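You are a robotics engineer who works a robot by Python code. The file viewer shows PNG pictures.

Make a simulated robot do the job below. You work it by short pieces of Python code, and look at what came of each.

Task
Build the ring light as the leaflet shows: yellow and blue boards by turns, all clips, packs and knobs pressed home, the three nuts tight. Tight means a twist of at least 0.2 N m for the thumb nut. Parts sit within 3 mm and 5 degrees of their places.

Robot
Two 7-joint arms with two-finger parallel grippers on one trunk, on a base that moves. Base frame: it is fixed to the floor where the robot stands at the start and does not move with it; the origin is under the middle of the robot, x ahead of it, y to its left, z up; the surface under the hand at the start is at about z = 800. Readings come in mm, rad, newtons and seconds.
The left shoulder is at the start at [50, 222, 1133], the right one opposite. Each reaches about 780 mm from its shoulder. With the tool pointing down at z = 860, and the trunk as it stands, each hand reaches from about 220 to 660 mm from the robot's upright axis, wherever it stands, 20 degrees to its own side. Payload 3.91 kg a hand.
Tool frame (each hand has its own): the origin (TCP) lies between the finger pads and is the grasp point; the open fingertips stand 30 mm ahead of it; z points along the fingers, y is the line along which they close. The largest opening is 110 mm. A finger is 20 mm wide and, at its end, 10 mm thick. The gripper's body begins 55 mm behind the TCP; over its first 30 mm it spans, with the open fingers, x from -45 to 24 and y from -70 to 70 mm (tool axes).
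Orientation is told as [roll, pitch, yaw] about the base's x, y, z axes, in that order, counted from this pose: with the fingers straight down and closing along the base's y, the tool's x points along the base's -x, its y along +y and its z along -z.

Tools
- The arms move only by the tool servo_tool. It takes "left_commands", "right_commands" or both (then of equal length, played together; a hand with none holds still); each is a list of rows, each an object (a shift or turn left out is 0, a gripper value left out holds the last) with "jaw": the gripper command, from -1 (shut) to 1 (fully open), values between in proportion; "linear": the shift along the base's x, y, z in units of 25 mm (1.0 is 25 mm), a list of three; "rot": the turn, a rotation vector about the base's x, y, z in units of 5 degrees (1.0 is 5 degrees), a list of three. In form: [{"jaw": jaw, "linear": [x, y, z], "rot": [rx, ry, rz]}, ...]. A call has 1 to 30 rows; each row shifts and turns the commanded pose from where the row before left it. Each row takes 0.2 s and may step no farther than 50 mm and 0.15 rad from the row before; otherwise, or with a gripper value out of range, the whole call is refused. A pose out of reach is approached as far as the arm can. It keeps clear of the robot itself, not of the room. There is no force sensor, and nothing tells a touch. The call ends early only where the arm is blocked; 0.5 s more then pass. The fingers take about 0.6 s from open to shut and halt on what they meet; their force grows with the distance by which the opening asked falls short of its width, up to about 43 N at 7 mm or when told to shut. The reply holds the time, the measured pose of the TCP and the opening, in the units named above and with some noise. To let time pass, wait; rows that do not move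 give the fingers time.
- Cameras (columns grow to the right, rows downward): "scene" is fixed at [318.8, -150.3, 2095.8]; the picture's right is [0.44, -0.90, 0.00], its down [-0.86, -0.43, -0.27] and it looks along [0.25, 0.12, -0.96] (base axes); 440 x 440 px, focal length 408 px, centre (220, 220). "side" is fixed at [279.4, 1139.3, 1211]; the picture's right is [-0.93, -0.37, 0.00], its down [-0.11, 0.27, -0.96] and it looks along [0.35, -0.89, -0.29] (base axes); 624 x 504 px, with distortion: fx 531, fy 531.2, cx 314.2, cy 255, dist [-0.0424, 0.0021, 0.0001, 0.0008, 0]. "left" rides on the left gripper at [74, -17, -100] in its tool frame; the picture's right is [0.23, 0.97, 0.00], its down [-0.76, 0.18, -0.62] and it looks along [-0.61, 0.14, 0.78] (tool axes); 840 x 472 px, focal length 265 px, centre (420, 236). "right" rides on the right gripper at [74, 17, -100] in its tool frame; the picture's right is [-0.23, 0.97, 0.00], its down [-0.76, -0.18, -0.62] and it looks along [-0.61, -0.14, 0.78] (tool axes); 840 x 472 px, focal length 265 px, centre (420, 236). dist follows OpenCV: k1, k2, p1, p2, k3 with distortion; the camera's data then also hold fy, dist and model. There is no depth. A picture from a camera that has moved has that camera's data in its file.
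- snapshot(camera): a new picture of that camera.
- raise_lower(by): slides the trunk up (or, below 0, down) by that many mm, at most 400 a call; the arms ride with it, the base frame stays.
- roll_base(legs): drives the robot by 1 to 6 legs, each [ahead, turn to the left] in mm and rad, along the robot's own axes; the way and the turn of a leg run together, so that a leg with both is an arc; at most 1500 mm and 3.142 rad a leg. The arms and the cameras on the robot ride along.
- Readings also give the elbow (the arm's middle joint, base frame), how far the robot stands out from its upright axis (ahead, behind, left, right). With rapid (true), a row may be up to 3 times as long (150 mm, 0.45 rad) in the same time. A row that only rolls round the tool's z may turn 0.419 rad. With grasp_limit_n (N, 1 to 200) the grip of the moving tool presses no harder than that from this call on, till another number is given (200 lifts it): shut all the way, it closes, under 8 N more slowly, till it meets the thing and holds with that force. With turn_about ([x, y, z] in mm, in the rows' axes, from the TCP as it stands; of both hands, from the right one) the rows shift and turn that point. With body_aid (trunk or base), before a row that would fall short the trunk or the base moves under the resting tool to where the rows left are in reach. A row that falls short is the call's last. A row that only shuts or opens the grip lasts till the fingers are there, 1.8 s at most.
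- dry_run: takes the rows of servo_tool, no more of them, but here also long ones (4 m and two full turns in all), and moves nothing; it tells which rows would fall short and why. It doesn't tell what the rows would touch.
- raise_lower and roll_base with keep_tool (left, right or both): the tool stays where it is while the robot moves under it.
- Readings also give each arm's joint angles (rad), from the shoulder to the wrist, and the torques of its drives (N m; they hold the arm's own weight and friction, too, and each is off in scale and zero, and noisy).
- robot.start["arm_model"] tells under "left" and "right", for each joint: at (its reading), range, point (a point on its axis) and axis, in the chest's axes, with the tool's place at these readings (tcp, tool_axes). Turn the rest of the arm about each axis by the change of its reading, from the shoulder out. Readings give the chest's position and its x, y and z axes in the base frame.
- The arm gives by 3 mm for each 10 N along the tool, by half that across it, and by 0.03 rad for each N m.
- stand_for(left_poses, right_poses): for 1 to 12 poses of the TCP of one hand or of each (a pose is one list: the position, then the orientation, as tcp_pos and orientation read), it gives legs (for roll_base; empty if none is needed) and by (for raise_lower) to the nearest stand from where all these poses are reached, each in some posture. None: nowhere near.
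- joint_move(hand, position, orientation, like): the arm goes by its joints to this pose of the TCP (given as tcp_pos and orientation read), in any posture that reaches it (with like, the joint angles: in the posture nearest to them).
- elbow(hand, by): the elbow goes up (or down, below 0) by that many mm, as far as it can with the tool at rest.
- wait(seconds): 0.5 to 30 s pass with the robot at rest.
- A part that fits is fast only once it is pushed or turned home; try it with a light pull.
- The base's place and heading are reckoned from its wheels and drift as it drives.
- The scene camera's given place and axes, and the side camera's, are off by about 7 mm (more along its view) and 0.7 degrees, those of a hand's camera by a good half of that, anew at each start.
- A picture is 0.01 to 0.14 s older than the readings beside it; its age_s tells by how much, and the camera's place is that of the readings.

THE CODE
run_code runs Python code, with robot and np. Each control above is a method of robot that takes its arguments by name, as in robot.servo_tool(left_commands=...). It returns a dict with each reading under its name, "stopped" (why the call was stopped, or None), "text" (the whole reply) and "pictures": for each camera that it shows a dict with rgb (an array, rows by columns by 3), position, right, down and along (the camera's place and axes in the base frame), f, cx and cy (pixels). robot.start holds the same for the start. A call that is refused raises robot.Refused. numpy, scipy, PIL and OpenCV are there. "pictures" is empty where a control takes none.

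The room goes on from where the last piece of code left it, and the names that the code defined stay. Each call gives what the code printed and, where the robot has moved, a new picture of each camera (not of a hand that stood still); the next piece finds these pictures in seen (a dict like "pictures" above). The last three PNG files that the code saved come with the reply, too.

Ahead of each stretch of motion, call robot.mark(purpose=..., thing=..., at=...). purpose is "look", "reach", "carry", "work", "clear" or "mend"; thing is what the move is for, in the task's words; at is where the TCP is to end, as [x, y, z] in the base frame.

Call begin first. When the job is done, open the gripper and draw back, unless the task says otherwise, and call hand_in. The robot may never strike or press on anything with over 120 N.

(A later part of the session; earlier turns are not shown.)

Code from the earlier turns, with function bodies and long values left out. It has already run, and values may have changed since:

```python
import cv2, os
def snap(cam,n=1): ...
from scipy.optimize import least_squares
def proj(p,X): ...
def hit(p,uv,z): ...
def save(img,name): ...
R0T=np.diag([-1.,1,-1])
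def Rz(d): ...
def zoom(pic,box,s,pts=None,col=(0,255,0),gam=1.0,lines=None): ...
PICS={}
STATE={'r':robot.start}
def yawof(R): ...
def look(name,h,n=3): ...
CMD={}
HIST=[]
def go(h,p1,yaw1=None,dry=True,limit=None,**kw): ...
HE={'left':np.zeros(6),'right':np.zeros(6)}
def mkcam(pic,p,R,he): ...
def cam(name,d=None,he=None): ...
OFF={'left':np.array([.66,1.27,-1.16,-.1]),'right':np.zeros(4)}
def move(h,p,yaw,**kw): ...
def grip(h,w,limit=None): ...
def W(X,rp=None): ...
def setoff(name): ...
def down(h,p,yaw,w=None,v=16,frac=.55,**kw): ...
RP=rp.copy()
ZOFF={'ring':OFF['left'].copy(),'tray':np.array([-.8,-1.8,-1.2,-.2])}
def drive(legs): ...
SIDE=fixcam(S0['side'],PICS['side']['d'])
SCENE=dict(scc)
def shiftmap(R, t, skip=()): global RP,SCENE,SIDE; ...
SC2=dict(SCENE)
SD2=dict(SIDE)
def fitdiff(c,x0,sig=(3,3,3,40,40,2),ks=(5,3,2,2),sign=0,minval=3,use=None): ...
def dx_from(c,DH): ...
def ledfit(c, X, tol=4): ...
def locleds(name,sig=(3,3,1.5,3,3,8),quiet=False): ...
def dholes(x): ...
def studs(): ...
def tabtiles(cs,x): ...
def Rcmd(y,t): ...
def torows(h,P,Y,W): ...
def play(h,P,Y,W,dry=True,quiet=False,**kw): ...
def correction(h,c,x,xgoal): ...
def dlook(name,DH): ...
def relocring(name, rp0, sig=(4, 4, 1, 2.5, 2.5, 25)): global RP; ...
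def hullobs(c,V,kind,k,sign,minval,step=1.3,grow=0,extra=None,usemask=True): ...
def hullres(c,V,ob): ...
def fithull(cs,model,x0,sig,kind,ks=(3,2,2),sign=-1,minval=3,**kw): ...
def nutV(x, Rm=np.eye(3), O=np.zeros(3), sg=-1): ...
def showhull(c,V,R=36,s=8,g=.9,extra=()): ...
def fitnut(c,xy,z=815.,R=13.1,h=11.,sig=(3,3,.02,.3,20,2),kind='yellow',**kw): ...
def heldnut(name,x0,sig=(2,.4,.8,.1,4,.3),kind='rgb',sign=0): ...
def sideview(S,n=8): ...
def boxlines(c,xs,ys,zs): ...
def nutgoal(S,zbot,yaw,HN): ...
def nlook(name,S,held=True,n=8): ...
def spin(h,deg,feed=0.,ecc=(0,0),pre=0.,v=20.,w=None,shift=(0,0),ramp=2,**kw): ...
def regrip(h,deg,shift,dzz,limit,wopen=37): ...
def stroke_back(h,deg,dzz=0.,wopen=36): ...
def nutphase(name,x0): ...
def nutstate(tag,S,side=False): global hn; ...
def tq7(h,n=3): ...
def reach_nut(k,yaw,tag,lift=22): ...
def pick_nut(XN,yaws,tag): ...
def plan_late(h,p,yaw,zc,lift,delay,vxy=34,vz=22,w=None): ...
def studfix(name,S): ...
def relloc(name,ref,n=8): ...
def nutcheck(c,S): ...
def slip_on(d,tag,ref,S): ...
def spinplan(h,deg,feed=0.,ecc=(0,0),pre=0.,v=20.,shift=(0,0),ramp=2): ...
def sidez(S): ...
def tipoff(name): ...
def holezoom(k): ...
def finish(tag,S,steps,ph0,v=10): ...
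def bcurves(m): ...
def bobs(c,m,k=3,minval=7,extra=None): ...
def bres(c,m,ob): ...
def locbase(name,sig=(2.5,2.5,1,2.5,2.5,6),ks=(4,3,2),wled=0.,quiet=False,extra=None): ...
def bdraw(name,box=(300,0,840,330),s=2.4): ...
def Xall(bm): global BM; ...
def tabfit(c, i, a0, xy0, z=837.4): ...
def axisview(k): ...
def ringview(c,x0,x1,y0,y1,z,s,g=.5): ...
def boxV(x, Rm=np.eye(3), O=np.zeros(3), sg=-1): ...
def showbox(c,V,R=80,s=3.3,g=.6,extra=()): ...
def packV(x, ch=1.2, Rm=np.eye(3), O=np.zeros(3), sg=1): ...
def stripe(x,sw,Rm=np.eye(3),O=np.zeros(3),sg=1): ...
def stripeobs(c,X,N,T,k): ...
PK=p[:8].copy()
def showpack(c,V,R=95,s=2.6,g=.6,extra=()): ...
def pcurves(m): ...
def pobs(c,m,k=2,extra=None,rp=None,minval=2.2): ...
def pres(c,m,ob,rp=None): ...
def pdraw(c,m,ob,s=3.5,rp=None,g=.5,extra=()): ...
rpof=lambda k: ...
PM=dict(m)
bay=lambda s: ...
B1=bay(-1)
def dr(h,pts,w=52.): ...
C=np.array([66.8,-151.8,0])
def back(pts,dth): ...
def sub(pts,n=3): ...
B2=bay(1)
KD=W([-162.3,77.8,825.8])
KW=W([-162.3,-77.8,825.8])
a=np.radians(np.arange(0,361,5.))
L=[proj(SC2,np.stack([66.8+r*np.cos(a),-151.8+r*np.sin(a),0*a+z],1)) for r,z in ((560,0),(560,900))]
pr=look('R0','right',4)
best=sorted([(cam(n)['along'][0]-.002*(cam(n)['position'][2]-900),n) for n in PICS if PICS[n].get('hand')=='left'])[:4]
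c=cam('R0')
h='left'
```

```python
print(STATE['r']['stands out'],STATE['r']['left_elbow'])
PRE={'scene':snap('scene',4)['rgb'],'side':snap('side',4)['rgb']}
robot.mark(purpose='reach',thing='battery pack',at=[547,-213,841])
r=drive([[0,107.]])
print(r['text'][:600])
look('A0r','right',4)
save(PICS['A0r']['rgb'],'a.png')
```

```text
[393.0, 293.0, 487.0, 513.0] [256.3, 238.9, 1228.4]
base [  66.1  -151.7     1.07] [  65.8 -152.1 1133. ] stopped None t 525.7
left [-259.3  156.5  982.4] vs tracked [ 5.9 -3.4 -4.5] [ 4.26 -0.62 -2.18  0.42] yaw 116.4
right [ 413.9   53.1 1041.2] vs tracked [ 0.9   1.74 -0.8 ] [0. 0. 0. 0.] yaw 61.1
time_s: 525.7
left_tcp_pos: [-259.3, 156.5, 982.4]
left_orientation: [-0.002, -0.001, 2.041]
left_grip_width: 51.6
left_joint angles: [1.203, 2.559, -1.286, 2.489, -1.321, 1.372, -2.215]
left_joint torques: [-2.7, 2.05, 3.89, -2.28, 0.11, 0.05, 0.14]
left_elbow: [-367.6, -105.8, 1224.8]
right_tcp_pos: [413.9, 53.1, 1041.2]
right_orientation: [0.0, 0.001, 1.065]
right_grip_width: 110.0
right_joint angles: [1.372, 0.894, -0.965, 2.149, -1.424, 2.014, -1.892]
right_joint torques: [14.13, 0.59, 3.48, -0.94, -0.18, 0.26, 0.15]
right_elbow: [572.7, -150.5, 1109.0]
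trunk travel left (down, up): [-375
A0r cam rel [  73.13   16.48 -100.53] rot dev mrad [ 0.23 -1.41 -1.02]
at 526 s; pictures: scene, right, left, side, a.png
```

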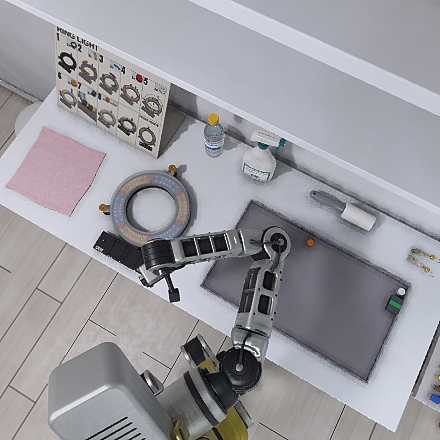

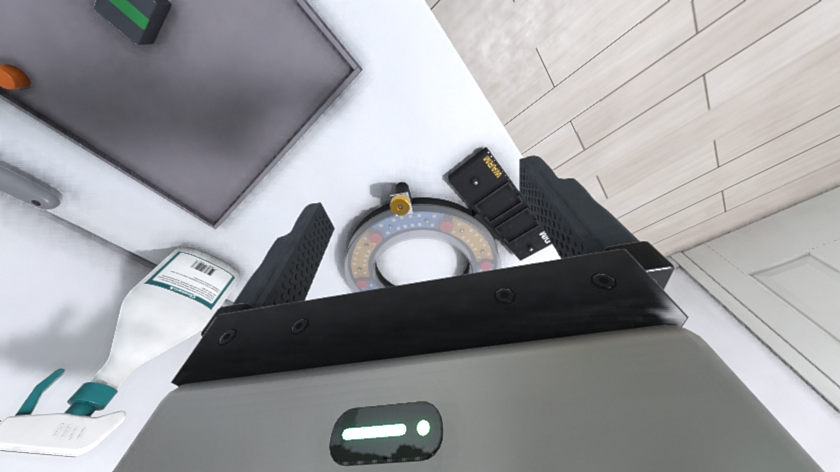

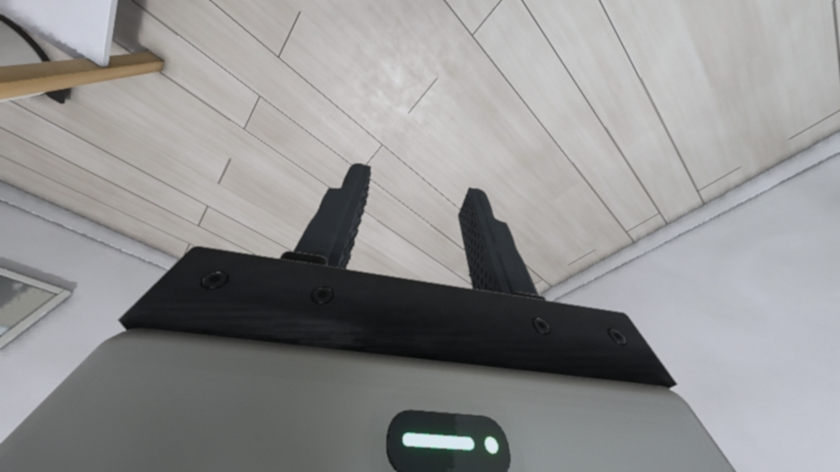

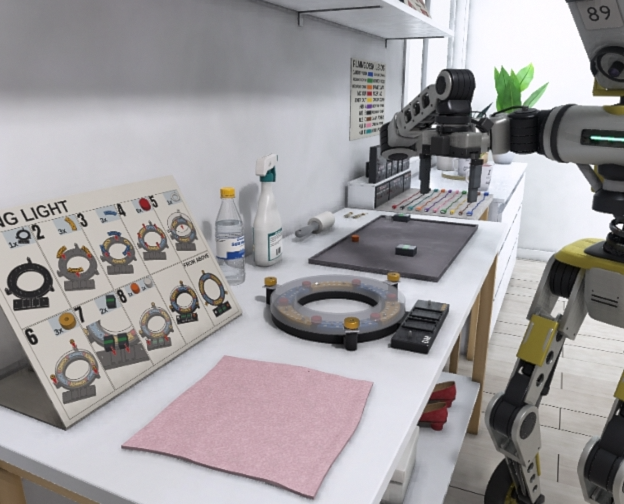

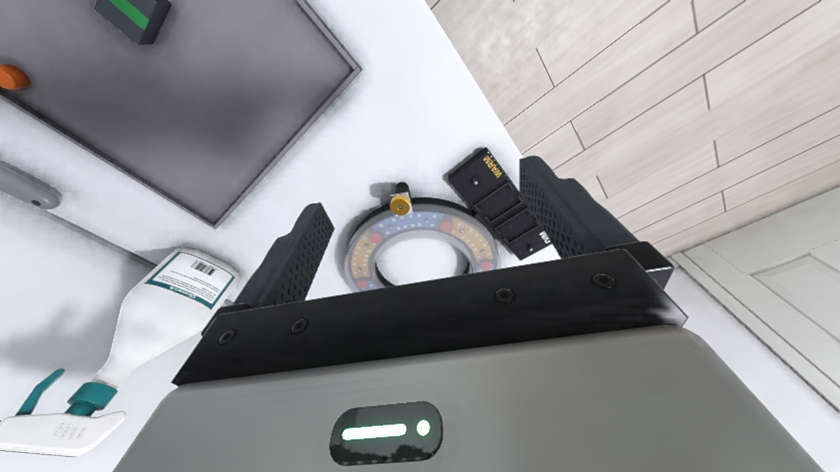

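```python
LI=look('A0l','left',8)['rgb']; RI=look('A0r','right',8)['rgb']
LS=[(215,280),(322,295),(541,326),(617,337)]; RS=[(227,337),(299,326),(505,296),(603,281)]
LC=[(195,247),(119,321),(626,313),(677,385)]; RC=[(215,309),(173,382),(631,249),(688,319)]
def tiles(img,pts,R=14,s=8,g=.45): return np.hstack([zoom(img,(u-R,v-R,u+R,v+R),s,gam=g) for u,v in pts])
save(np.vstack([tiles(LI,LS),tiles(RI,RS),tiles(LI,LC),tiles(RI,RC)]),'a.png')
save(np.vstack([zoom(LI,(270,150,570,310),3.5,gam=.6),zoom(RI,(200,150,700,320),2.1,gam=.6)]),'b.png')
save(np.hstack([zoom(LI,(380,400,520,472),4),zoom(RI,(320,395,460,467),4)]),'c.png')
```

```text
A0l cam rel [  71.52  -16.86 -100.94] rot dev mrad [ 3.4  -0.44 -1.08]
A0r cam rel [  73.13   16.48 -100.53] rot dev mrad [ 0.23 -1.41 -1.02]
at 526 s; pictures: a.png, b.png, c.png
```

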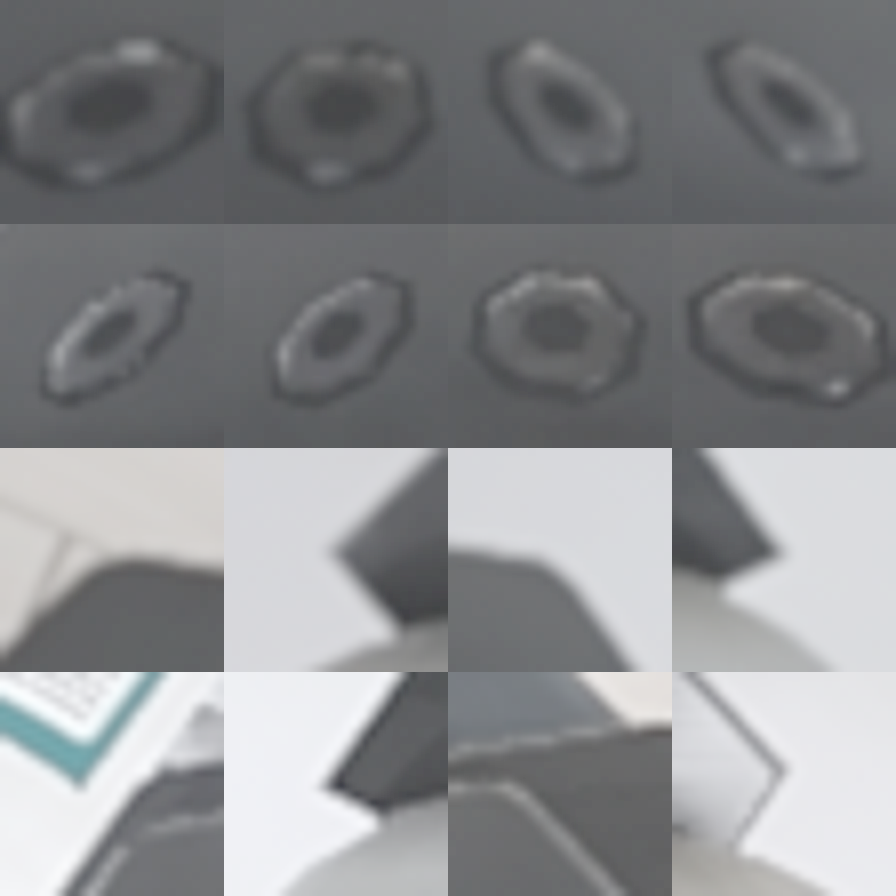

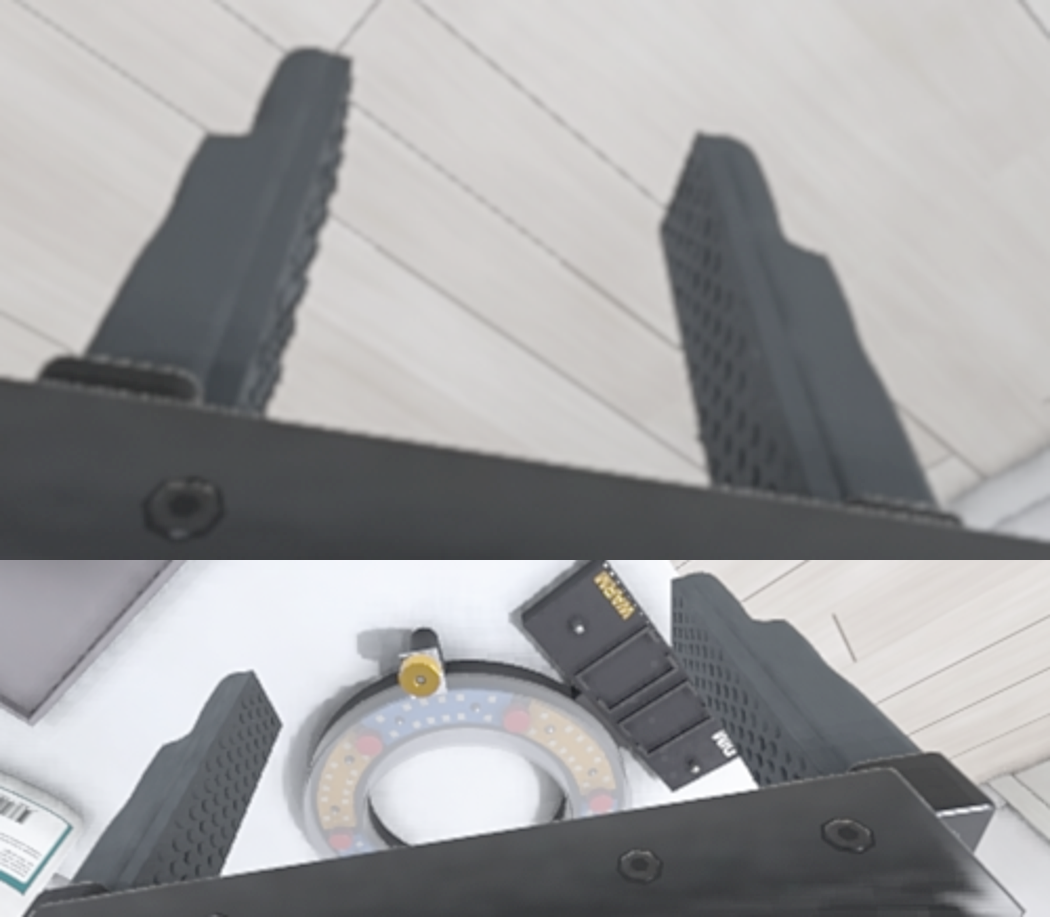

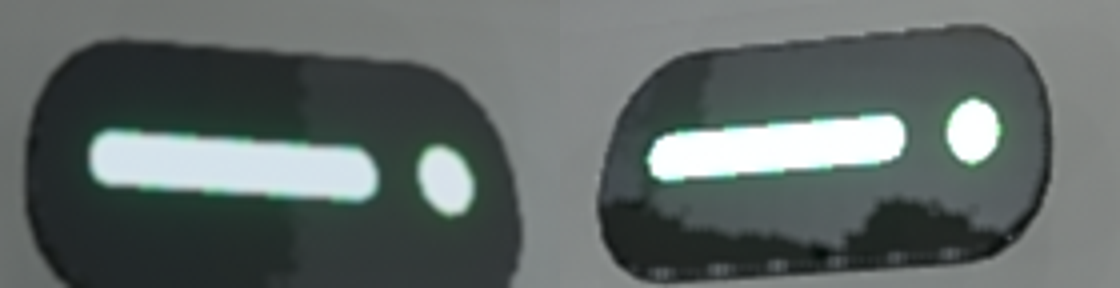

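```python
def toolcam(h,he):
    pic=dict(hand=h,f=265.,cx=420.,cy=236.,rgb=None,w=0); return mkcam(pic,np.zeros(3),np.eye(3),he)
print(PICS['A0r']['f'],PICS['A0r']['cx'],PICS['A0r']['cy'],PICS['A0l']['f'])
def cen(img,u,v,R,dark=True):
    g=img.astype(float).mean(2); 
    for it in range(3):
        x0,y0=int(round(u))-R,int(round(v))-R; t=g[y0:y0+2*R,x0:x0+2*R]; t=-t if dark else t
        yy,xx=np.mgrid[y0:y0+2*R,x0:x0+2*R]+.5; m=np.hypot(xx-u,yy-v)<R; th=(np.percentile(t[m],97)+np.percentile(t[m],25))/2
        w=np.clip((t-th)/(np.percentile(t[m],97)-th)*2+.5,0,1)*m; u,v=(w*xx).sum()/w.sum(),(w*yy).sum()/w.sum()
    return u,v
oL=[(214.75,278.9),(322.5,294.5),(541.75,325.4),(617.6,335.9)]; oR=[(227,336.6),(299.1,325.75),(504.1,295.1),(603.6,280.1)]
oL2=[cen(LI,u,v,R) for (u,v),R in zip(oL,(7,7,5,5))]; oR2=[cen(RI,u,v,R) for (u,v),R in zip(oR,(5,5,7,7))]
print(np.array(oL2),np.array(oR2))
dL=cen(LI,491.5,445,13,False); dR=cen(RI,423.25,427.75,12,False); print(dL,dR)
def gpts(v,wl):
    a,b,cn,dot=v[0:3],v[3:6],v[6:9],v[9:12]; M=np.array([1,-1,1]); xn,xf,zt,dy=v[12:16]
    return np.array([a*M,b*M,b,a,cn*M,cn,dot]),lambda s,far,w: np.array([xf if far else xn,s*(w/2+dy),zt])
GOBS={'left':(np.array(oL2+[(118.6,319.9),(676.9,384),dL]),[(1,0,51.6,(469.7,188)),(1,1,51.6,(458.6,215.7)),(-1,0,51.6,(370.3,166.6))]),
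      'right':(np.array(oR2+[(171.5,382.4),(688.75,317.25),dR]),[(-1,0,110,(319.5,202.9)),(-1,1,110,(334.3,228.6)),(1,0,110,(520,159))])}
gv0=np.array([24,40,-60, 24,22,-60, 24,50,-70, 24,5,-90, 10,-10,30,.3])
def gres(heR,heL,v):
    X,F=gpts(v,0); r=[]
    for h_,he in (('left',heL),('right',heR)):
        c=toolcam(h_,he); uv,fo=GOBS[h_]; r.append(((proj(c,X)-uv)/np.array([.25,.25,.25,.25,.6,.6,.3])[:,None]).ravel())
        r.append(np.concatenate([(proj(c,F(s,f,w))[0]-u)/.7 for s,f,w,u in fo]))
    r.append((heL-HE['left'])/[.5,.4,.5,1.5,1.5,1.5]); r.append(heR/[3,3,3,5,5,5]); r.append((v[12:]-gv0[12:])/[1,1,1,.7])
    return np.concatenate(r)
s=least_squares(lambda x:gres(x[:6],x[6:12],x[12:]),np.r_[np.zeros(6),HE['left'],gv0]); x=s.x; sdv=np.sqrt(np.diag(np.linalg.inv(s.jac.T@s.jac)))
print('heR',x[:6],sdv[:6]); print('heL',x[6:12]); print('pts',x[12:]); print(np.round(s.fun,1))
GV=x[12:].copy(); HE['right']=x[:6].copy()
```

```text
265.1 420.0 236.0 265.1
[[214.61 279.32]
 [322.67 294.47]
 [541.74 325.39]
 [617.51 336.15]] [[227.43 337.35]
 [299.1  325.87]
 [504.26 296.1 ]
 [603.55 281.78]]
(np.float64(491.4691446515121), np.float64(445.18202607686527)) (np.float64(423.3070758047225), np.float64(427.8529665559711))
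heR [-0.32  0.66 -1.67 -3.91  4.32  1.33] [0.46 0.31 0.49 1.35 2.76 1.86]
heL [-3.23  1.24  0.88 -3.6   0.53 -1.63]
pts [ 22.96  46.26 -63.17  23.14  25.34 -63.21  22.26  55.55 -73.24  24.15   6.58 -87.26   9.72  -9.34  29.99   1.1 ]
[ 0.   0.7  0.2 -0.2  0.5  0.2 -0.3  1.2 -1.2 -0.8 -0.   0.   0.2 -1.2 -0.  -0.4 -0.1  0.4  0.7 -0.3 -0.4 -1.1  0.7  1.1  0.  -1.   0.  -0.9  0.2 -0.4 -1.1  1.1  0.   1.3  0.6 -0.2 -0.4  0.1  0.4  0.5 -0.2  0.   0.1
 -0.4 -0.4  1.1 -0.1  0.2 -0.6 -0.8  0.9  0.3 -0.3  0.7 -0.   1.1]
at 526 s; pictures: none, as the robot has not moved
```

```python
cZ=cam('Ze'); cA=cam('A0r')
# check that the ring has not moved, in the last left picture
ob=pobs(cZ,PM,2); print('Ze panel rms',np.sqrt(np.mean(pres(cZ,PM,ob)**2)),len(ob[0]))
save(np.vstack([zoom(cZ,(400,50,720,300),3.2,gam=.6,pts=proj(cZ,np.array([KD,KW,[515,98,851.3],[527,355,851.3]]))),zoom(cA,(300,130,620,300),3.2,gam=.6,pts=proj(cA,np.array([KD,KW,[515,98,851.3],[527,355,851.3]])))]),'a.png')
save(np.hstack([zoom(cZ,(310,20,370,80),8,gam=.7),zoom(cA,(330,40,390,100),8,gam=.7)]),'b.png')
print(studs() if callable(studs) else studs)
```

```text
Ze panel rms 1.2498262913594793 186
[[526.91 354.87 849.49]
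 [743.02 215.86 849.49]
 [514.58  98.2  849.49]]
at 526 s; pictures: a.png, b.png
```

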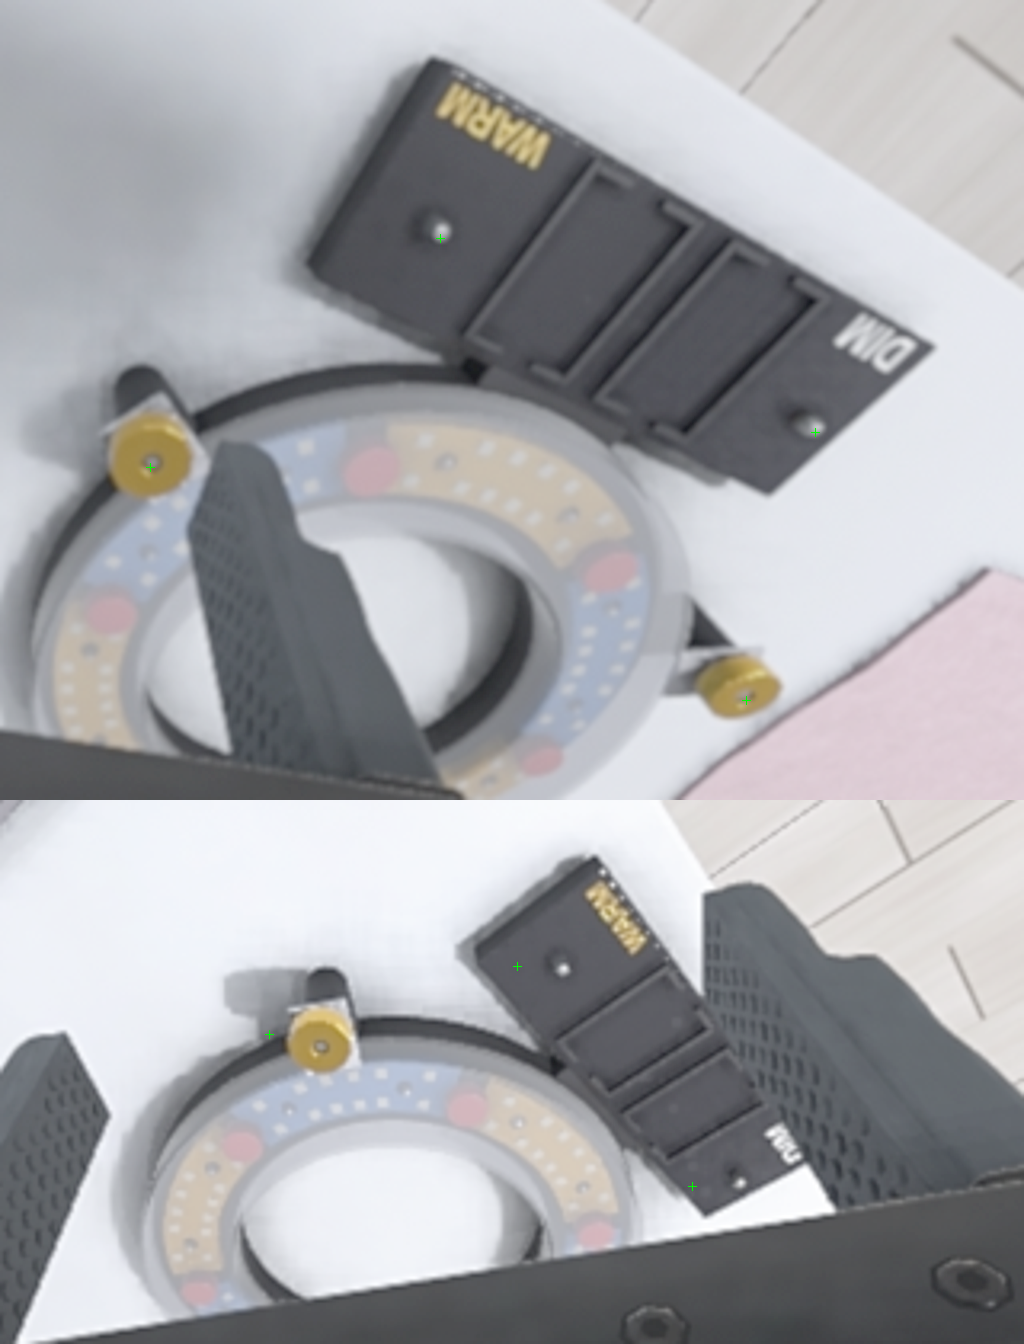

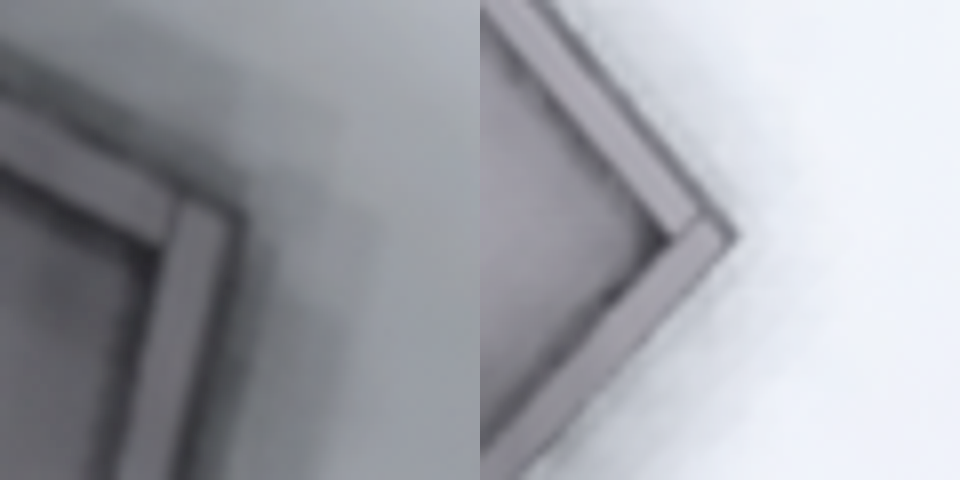

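```python
def locpanel(name,sig=(.8,.8,.7,2,2,2),ks=(3,2,2),pts=(),extra=None,quiet=False,m=None,d0=None):
    m=PM if m is None else m
    pic=PICS[name]; d=np.zeros(6) if d0 is None else np.array(d0,float); sig=np.array(sig,float)
    for k in ks:
        ob=pobs(cam(name,d),m,k,extra) if k else None
        def f(d):
            c=cam(name,d); r=[np.repeat(d/sig,16)/4]
            if ob is not None and len(ob[0]): r.append(pres(c,m,ob)/.9)
            for X,uv,sg in pts: r.append(np.repeat((proj(c,X)[0]-uv)/sg,9)/3)
            return np.concatenate(r)
        s=least_squares(f,d,loss='cauchy' if k else 'linear'); d=s.x
    pic['d']=d; pic['pob']=ob; c=cam(name)
    if not quiet: print(name,'d',d,'sd',np.sqrt(np.diag(np.linalg.inv(s.jac.T@s.jac)))[:3],'n',len(ob[0]) if ob else 0,'rms %.2f'%(np.sqrt(np.mean(np.minimum(pres(c,m,ob)**2,2))) if ob else 0),'pts',[np.round(proj(c,X)[0]-uv,1) for X,uv,sg in pts])
    return c
ST=studs()
zp=lambda x,y:(x/3.2+400,y/3.2+50)
cZ=locpanel('Ze',sig=(1.2,1.2,.8,2,2,2),pts=[(ST[2],zp(152,462),.5),(ST[0],zp(744,696),.7),(KW,zp(441,231),.7),(KD,zp(813,426),.7)])
TC=hit(cZ,np.array([340.4,46.75]),811.); print('tray corner',TC)
ptsA=[(ST[2],(400.3,206.9),.5),(KW,(475.9,182.5),.7),(KD,(531.6,249.4),.7),(TC,(362.25,69.5),1.2)]
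cA=locpanel('A0r',sig=(30,30,.8,2.5,3,60),ks=(0,2,2),pts=ptsA)
pk=np.r_[PK[:2],804.2,PK[2:6]]
save(np.vstack([showpack(cZ,packV(pk,1.8),R=70,s=4)[:,:560],showpack(cA,packV(pk,1.8),R=70,s=4)[:,:560]]),'a.png'); save(pdraw(cA,PM,PICS['A0r']['pob'],6),'b.png')
p0,R0_=PICS['A0r']['te']; a=(yawof(R0_)-yawof(cA['R'])+180)%360-180; Rm_=Rz(a); t=p0-Rm_@cA['tcp']; t[2]=0
print('drift',a,'shift of the base point',Rm_@C+t-C)
```

```text
Ze d [ 1.08  0.64  0.29  1.4  -0.05 -0.97] sd [0.4  0.31 0.51] n 199 rms 0.24 pts [array([-0.4, -0.9]), array([-0.1, -1.1]), array([-0.2,  0.5]), array([0.9, 0.4])]
tray corner [438.2  -30.37 811.  ]
A0r d [  8.51 -13.9   -0.18   0.75   0.42 -38.95] sd [0.93 0.62 0.65] n 63 rms 0.15 pts [array([-0.1, -0.5]), array([0.1, 0.7]), array([-0.1,  0.2]), array([0.4, 1.6])]
drift 2.2314002683813783 shift of the base point [-0.8   0.18  0.  ]
at 526 s; pictures: a.png, b.png
```

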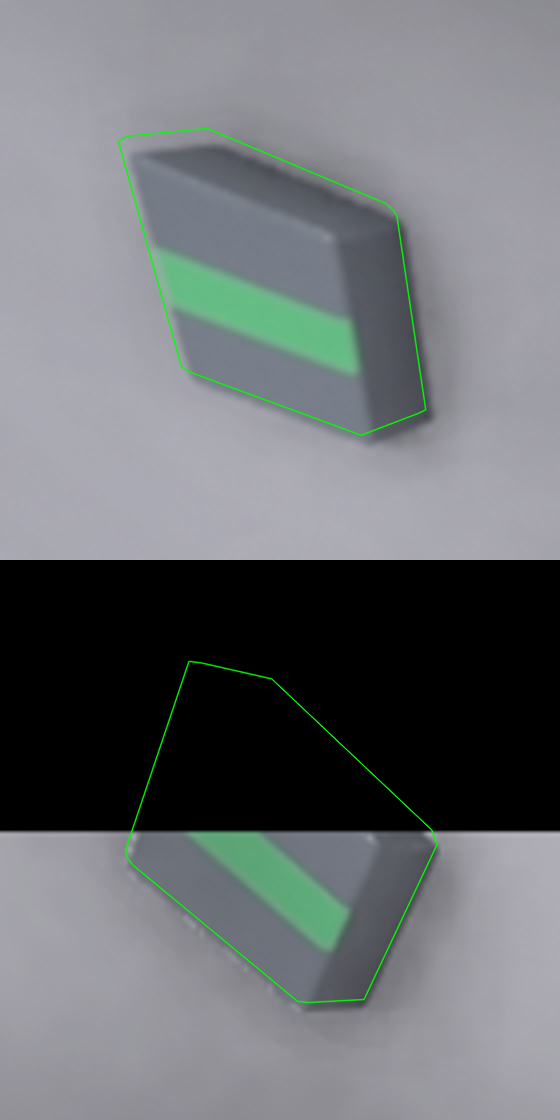

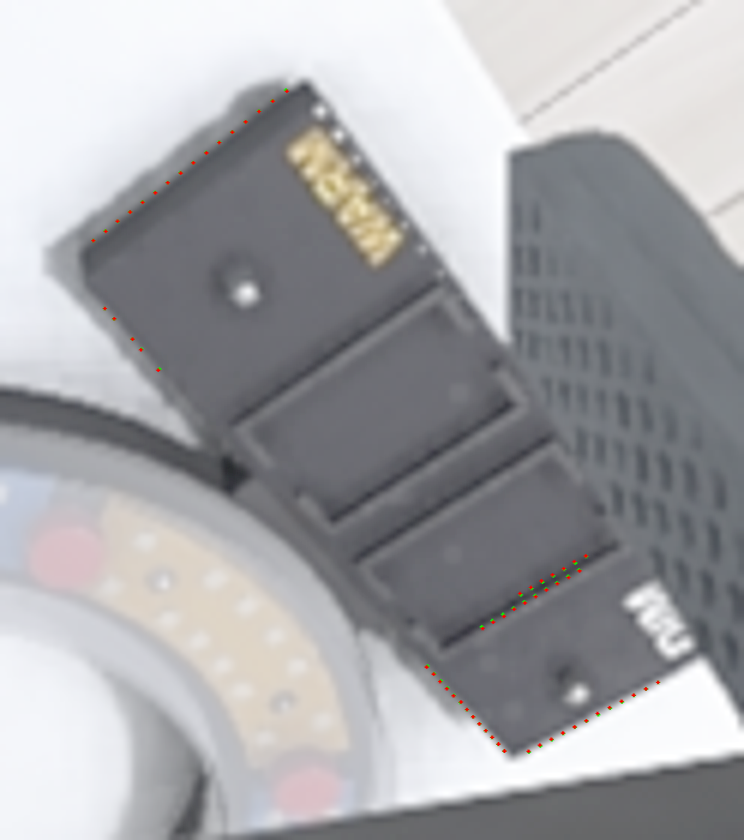

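```python
same=(SD2 is SIDE, SC2 is SCENE); print(same)
SD2={**SD2}; SC2={**SC2}
shiftmap(Rm_,t,skip=('A0r','A0l'))
for c_ in (SD2,SC2):
    c_['position']=Rm_@c_['position']+t
    for k in ('right','down','along'): c_[k]=Rm_@c_[k]
mv=lambda p:(Rm_@np.r_[p[:2],0]+t)[:2]
PK=np.r_[mv(PK),PK[2]+a,PK[3:]]; P2=mv(np.array([641,-597.])); WK=mv(np.array([688,-605.])); OK_=mv(np.array([713,-292.])); TC=np.r_[mv(TC),811]
PICS['A0r']['d']=np.zeros(6)
KD=W([-162.3,77.8,825.8]); KW=W([-162.3,-77.8,825.8]); ST=studs(); B1=bay(-1); B2=bay(1)
print(RP,PK,P2,WK,OK_,B1,B2,KD,KW)
h='right'; setoff('A0r'); print(OFF[h],CMD[h])
robot.mark(purpose='reach',thing='battery pack',at=[float(PK[0]),float(PK[1]),841.])
move(h,[PK[0]+1,PK[1],872],PK[2],w=52,wwin=(.1,.7),limit=200,vxy=42)
look('A1r',h,4); setoff('A1r'); print(OFF[h])
pk=np.r_[PK[:2],804.2,PK[2:6]]
save(showpack(cam('A1r'),packV(pk,1.8),R=95,s=4),'a.png')
```

```text
(False, False)
[579.05 243.43  -0.52] [ 548.35 -193.85   -2.48   50.32   36.28   20.7     1.77   12.38] [ 657.1  -574.13] [ 704.38 -580.29] [ 717.17 -266.55] [411.86 217.96 816.3 ] [412.35 271.92 816.3 ] [417.46 322.7  825.8 ] [416.05 167.1  825.8 ]
[ 1.26  1.98 -0.57 -0.02] {'p': array([ 413.  ,   51.36, 1042.  ]), 'yaw': np.float64(61.069530429013405)}
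right t=528.1 n=10 cmd [ 548.09 -195.83  872.57] -2.5 err [ 0.91 -0.17 -1.47] mrad [-2.  0. -3.] w 52.2 q [ 1.11  2.05 -1.58  2.3  -1.7   1.12 -1.75] elb z 1188.0
A1r cam rel [  74.5    17.59 -100.94] rot dev mrad [-1.24 -2.72 -1.52]
[ 0.78  0.12 -1.06 -0.14]
at 528 s; pictures: scene, right, side, a.png
```

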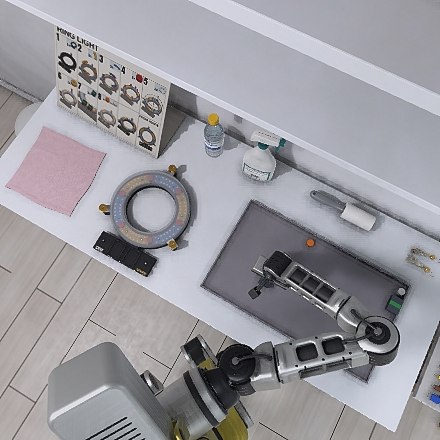

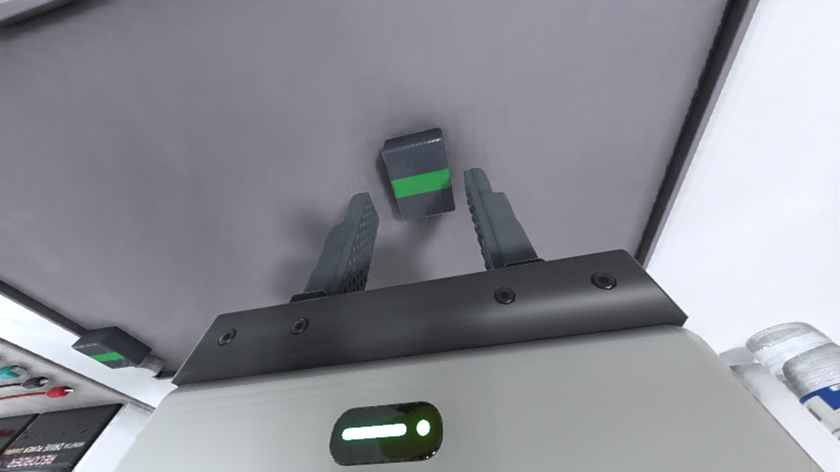

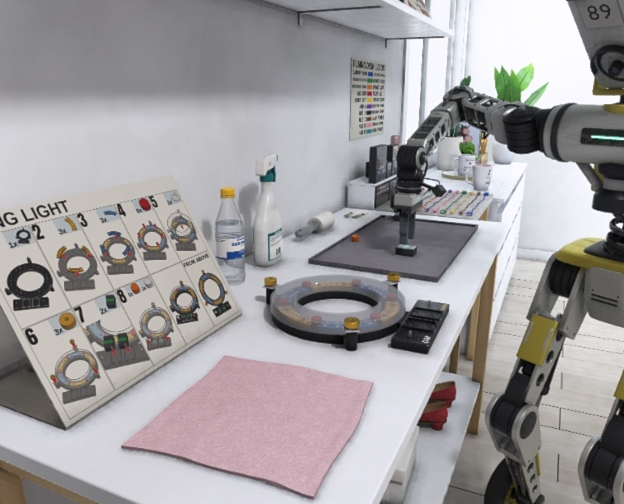

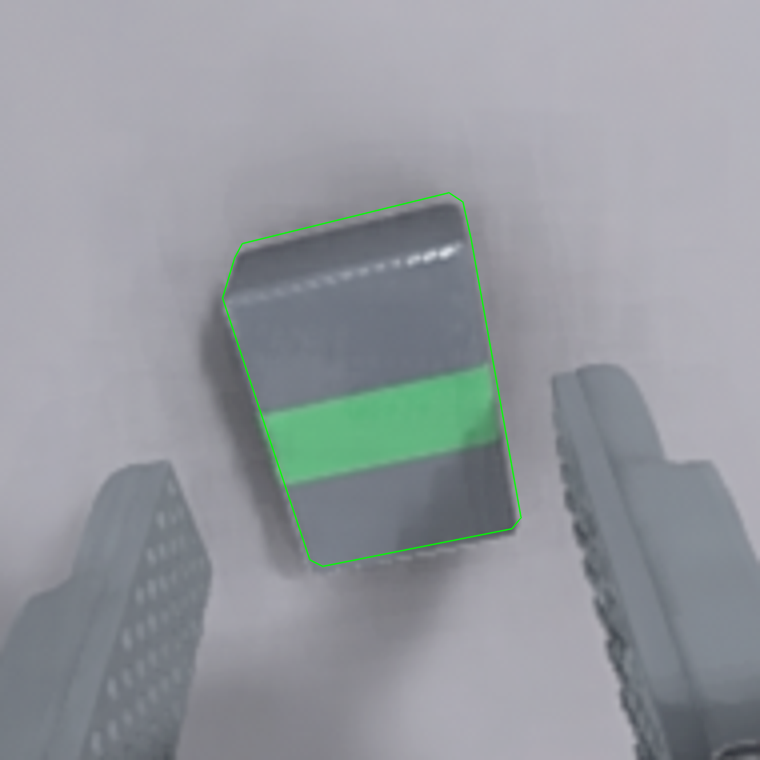

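```python
def fitpack(cs,x0,sig,Rm=np.eye(3),O=np.zeros(3),sg=1,ks=(3,2,2),ch=1.8,sw=12.4,hull=True,grow=1,extra=None):
    x=np.array(x0,float); x0=x.copy(); sig=np.array(sig,float); md=lambda x: packV(x,ch,Rm,O,sg)
    for k in ks:
        obs=[hullobs(c,md(x),'gray',k,1,2.5,grow=grow,extra=extra) for c in cs]; so=[stripeobs(c,*stripe(x,sw,Rm,O,sg),k) for c in cs]
        def f(x):
            r=[np.repeat((x-x0)/sig,16)/4]
            for c,o,(i,e,n) in zip(cs,obs,so):
                if hull: r.append(hullres(c,md(x),o)/.6)
                r.append(((proj(c,stripe(x,sw,Rm,O,sg)[0][i])-e)*n).sum(1)/.3)
            return np.concatenate(r)
        s=least_squares(f,x,loss='cauchy'); x=s.x
    print('pack',x,'sd',np.sqrt(np.diag(np.linalg.inv(s.jac.T@s.jac))),'n',[len(o[0]) for o in obs],[len(o[0]) for o in so])
    return x
c=cam('A1r'); x1=fitpack([c],pk,[3,3,.5,3,.5,.5,.5])
save(showpack(c,packV(x1,1.8),R=70,s=6,extra=[stripe(x1,12.4)[0][:14],stripe(x1,12.4)[0][14:]]),'a.png')
```

```text
pack [ 549.52 -194.05  804.17   -2.9    50.24   35.62   20.69] sd [0.22 0.09 0.44 0.15 0.26 0.17 0.31] n [166] [28]
at 528 s; pictures: a.png
```

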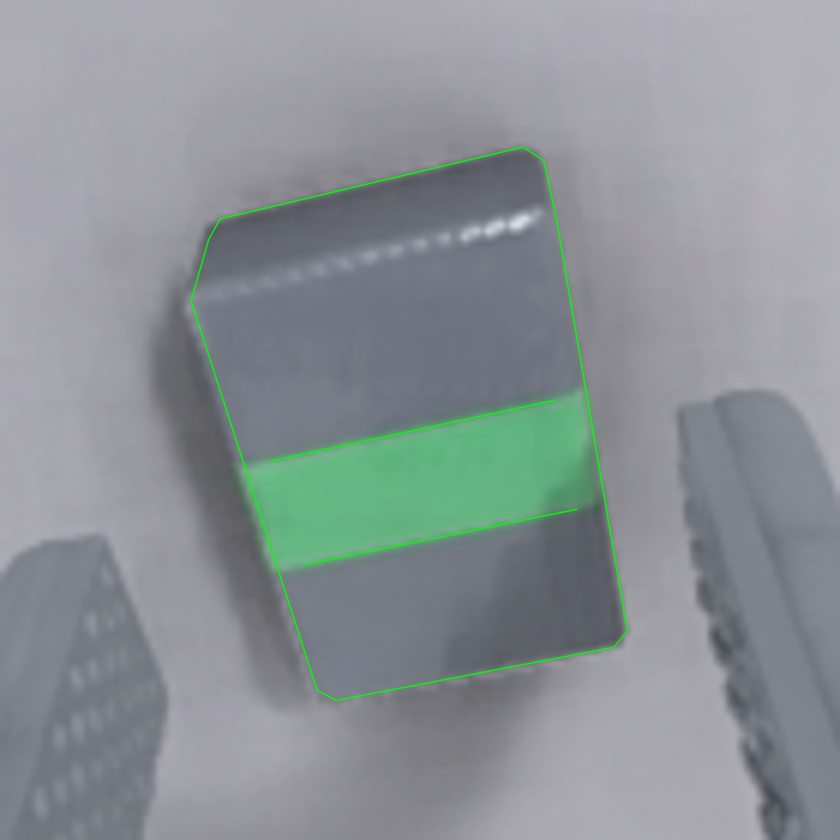

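```python
h='right'
down(h,[x1[0],x1[1],841.3],x1[3],v=11)
look('A2r',h,3); c=cam('A2r'); x2=fitpack([c],x1,[3,3,.5,3,.3,.3,.3]); print('tcp',c['tcp'],yawof(c['R']))
grip(h,0,limit=200)
look('A3r',h,4); c=cam('A3r')
zt=np.mean([cam('A2r')['tcp'][2],c['tcp'][2],HIST[-1]['p'][2],HIST[-2]['p'][2]])-804.2; print('bottom in tool z',zt)
xh=fitpack([c],[0,0,zt,0,50.2,35.9,20.7],[3,.4,.4,.6,.2,.2,.2],Rm=c['R'],O=c['tcp'],sg=-1)
save(showpack(c,packV(xh,1.8,c['R'],c['tcp'],-1),R=85,s=5),'a.png')
```

```text
right t=529.2 n=4 cmd [ 548.73 -194.17  842.36] -2.8 err [ 1.27  0.87 -2.06] mrad [ 0.  0. -6.] w 52.2 q [ 1.07  1.98 -1.65  2.26 -1.77  1.04 -1.7 ] elb z 1182.6
A2r cam rel [  74.5    18.41 -101.1 ] rot dev mrad [ 0.32  1.81 -0.84]
pack [ 548.83 -193.76  803.35   -2.58   49.98   35.6    20.55] sd [0.23 0.09 0.45 0.17 0.21 0.16 0.22] n [173] [28]
tcp [ 549.8  -192.72  840.71] -3.0697873006098493
right t=530.0 n=1 cmd [ 548.73 -194.17  842.36] -2.8 err [ 1.17  0.87 -1.76] mrad [ 0.  3. -4.] w 35.0 q [ 1.07  1.98 -1.65  2.26 -1.77  1.03 -1.7 ] elb z 1182.6
A3r cam rel [  74.86   18.45 -100.88] rot dev mrad [-0.43 -1.55  0.96]
bottom in tool z 36.446759549623266
pack [ 0.28  0.17 36.76  0.02 50.15 35.9  20.57] sd [0.17 0.1  0.32 0.16 0.15 0.15 0.16] n [138] [27]
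at 530 s; pictures: scene, right, side, a.png
```

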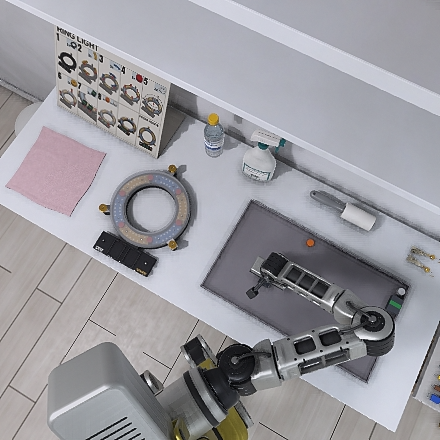

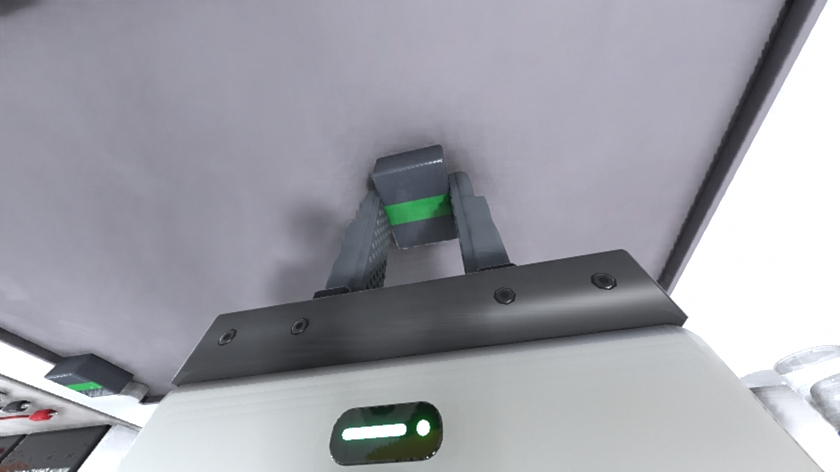

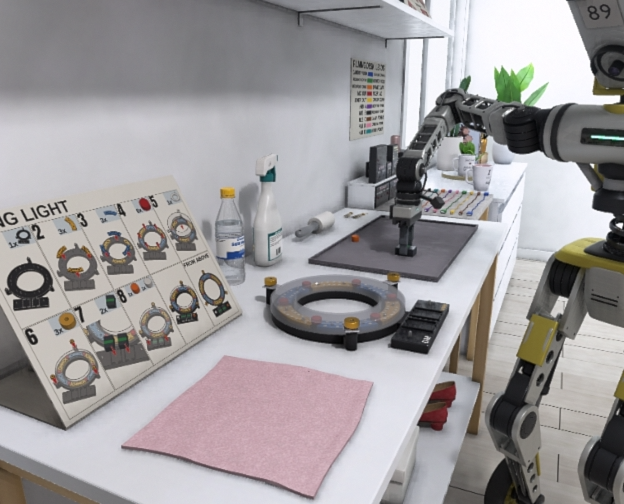

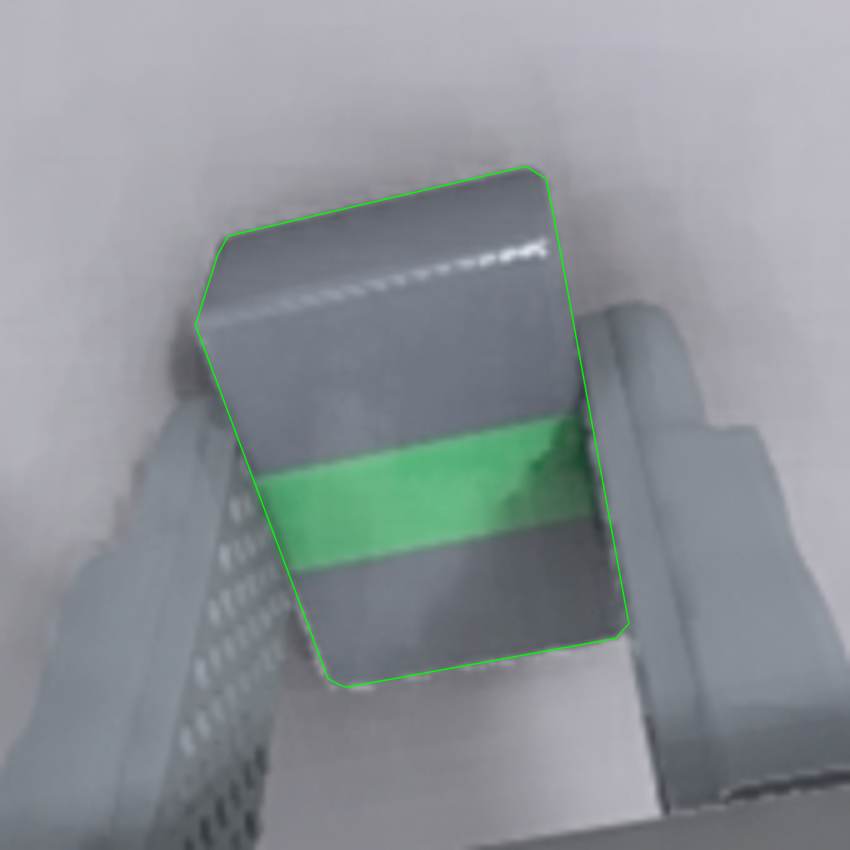

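```python
h='right'; XH=xh.copy(); XH[4:]=[50.1,35.9,20.6]
OFF[h]=np.array([1.,.7,-1.7,-.2]); ZOFF['trayR']=OFF[h].copy(); OFF[h]=np.array([1.,.5,-1.2,0.])
def packgoal(B,yaw,up=0.): return np.array(B,float)+[0,0,up]-Rz(yaw)@R0T@XH[:3]
g=packgoal(B1,RP[2]); robot.mark(purpose='carry',thing='battery pack',at=[float(v) for v in g])
move(h,g+[0,0,8],RP[2],zc=898,lift=16,drop=10,vxy=42)
look('A4r',h,5); setoff('A4r'); print(OFF[h])
def heldmask(c,x,grow=3):
    m=np.zeros(c['rgb'].shape[:2],np.uint8); q=proj(c,packV(x,.5,c['R'],c['tcp'],-1)); cv2.fillConvexPoly(m,cv2.convexHull(np.round(q-.5).astype(np.int32)),1)
    return cv2.dilate(m,np.ones((2*grow+1,2*grow+1),np.uint8))>0
c=cam('A4r'); hm=heldmask(c,XH)
c=locpanel('A4r',sig=(1.5,1.5,.8,2,2,3),ks=(4,3,2,2),extra=hm)
save(pdraw(c,PM,PICS['A4r']['pob'],3.5),'a.png')
```

```text
right t=533.6 n=16 cmd [411.14 217.29 862.26] -0.5 err [ 3.36  0.81 -1.16] mrad [ 2.  1. -2.] w 35.0 q [ 1.27  0.5  -1.39  1.47 -1.84  1.57 -1.12] elb z 1054.1
A4r cam rel [ 74.6   17.88 -99.79] rot dev mrad [-3.59 -0.46 -3.03]
[ 3.15  1.28 -1.25 -0.02]
A4r d [-0.56  1.64  0.35 -3.07  0.9   2.7 ] sd [0.13 0.18 0.16] n 143 rms 0.35 pts []
at 534 s; pictures: scene, right, side, a.png
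```

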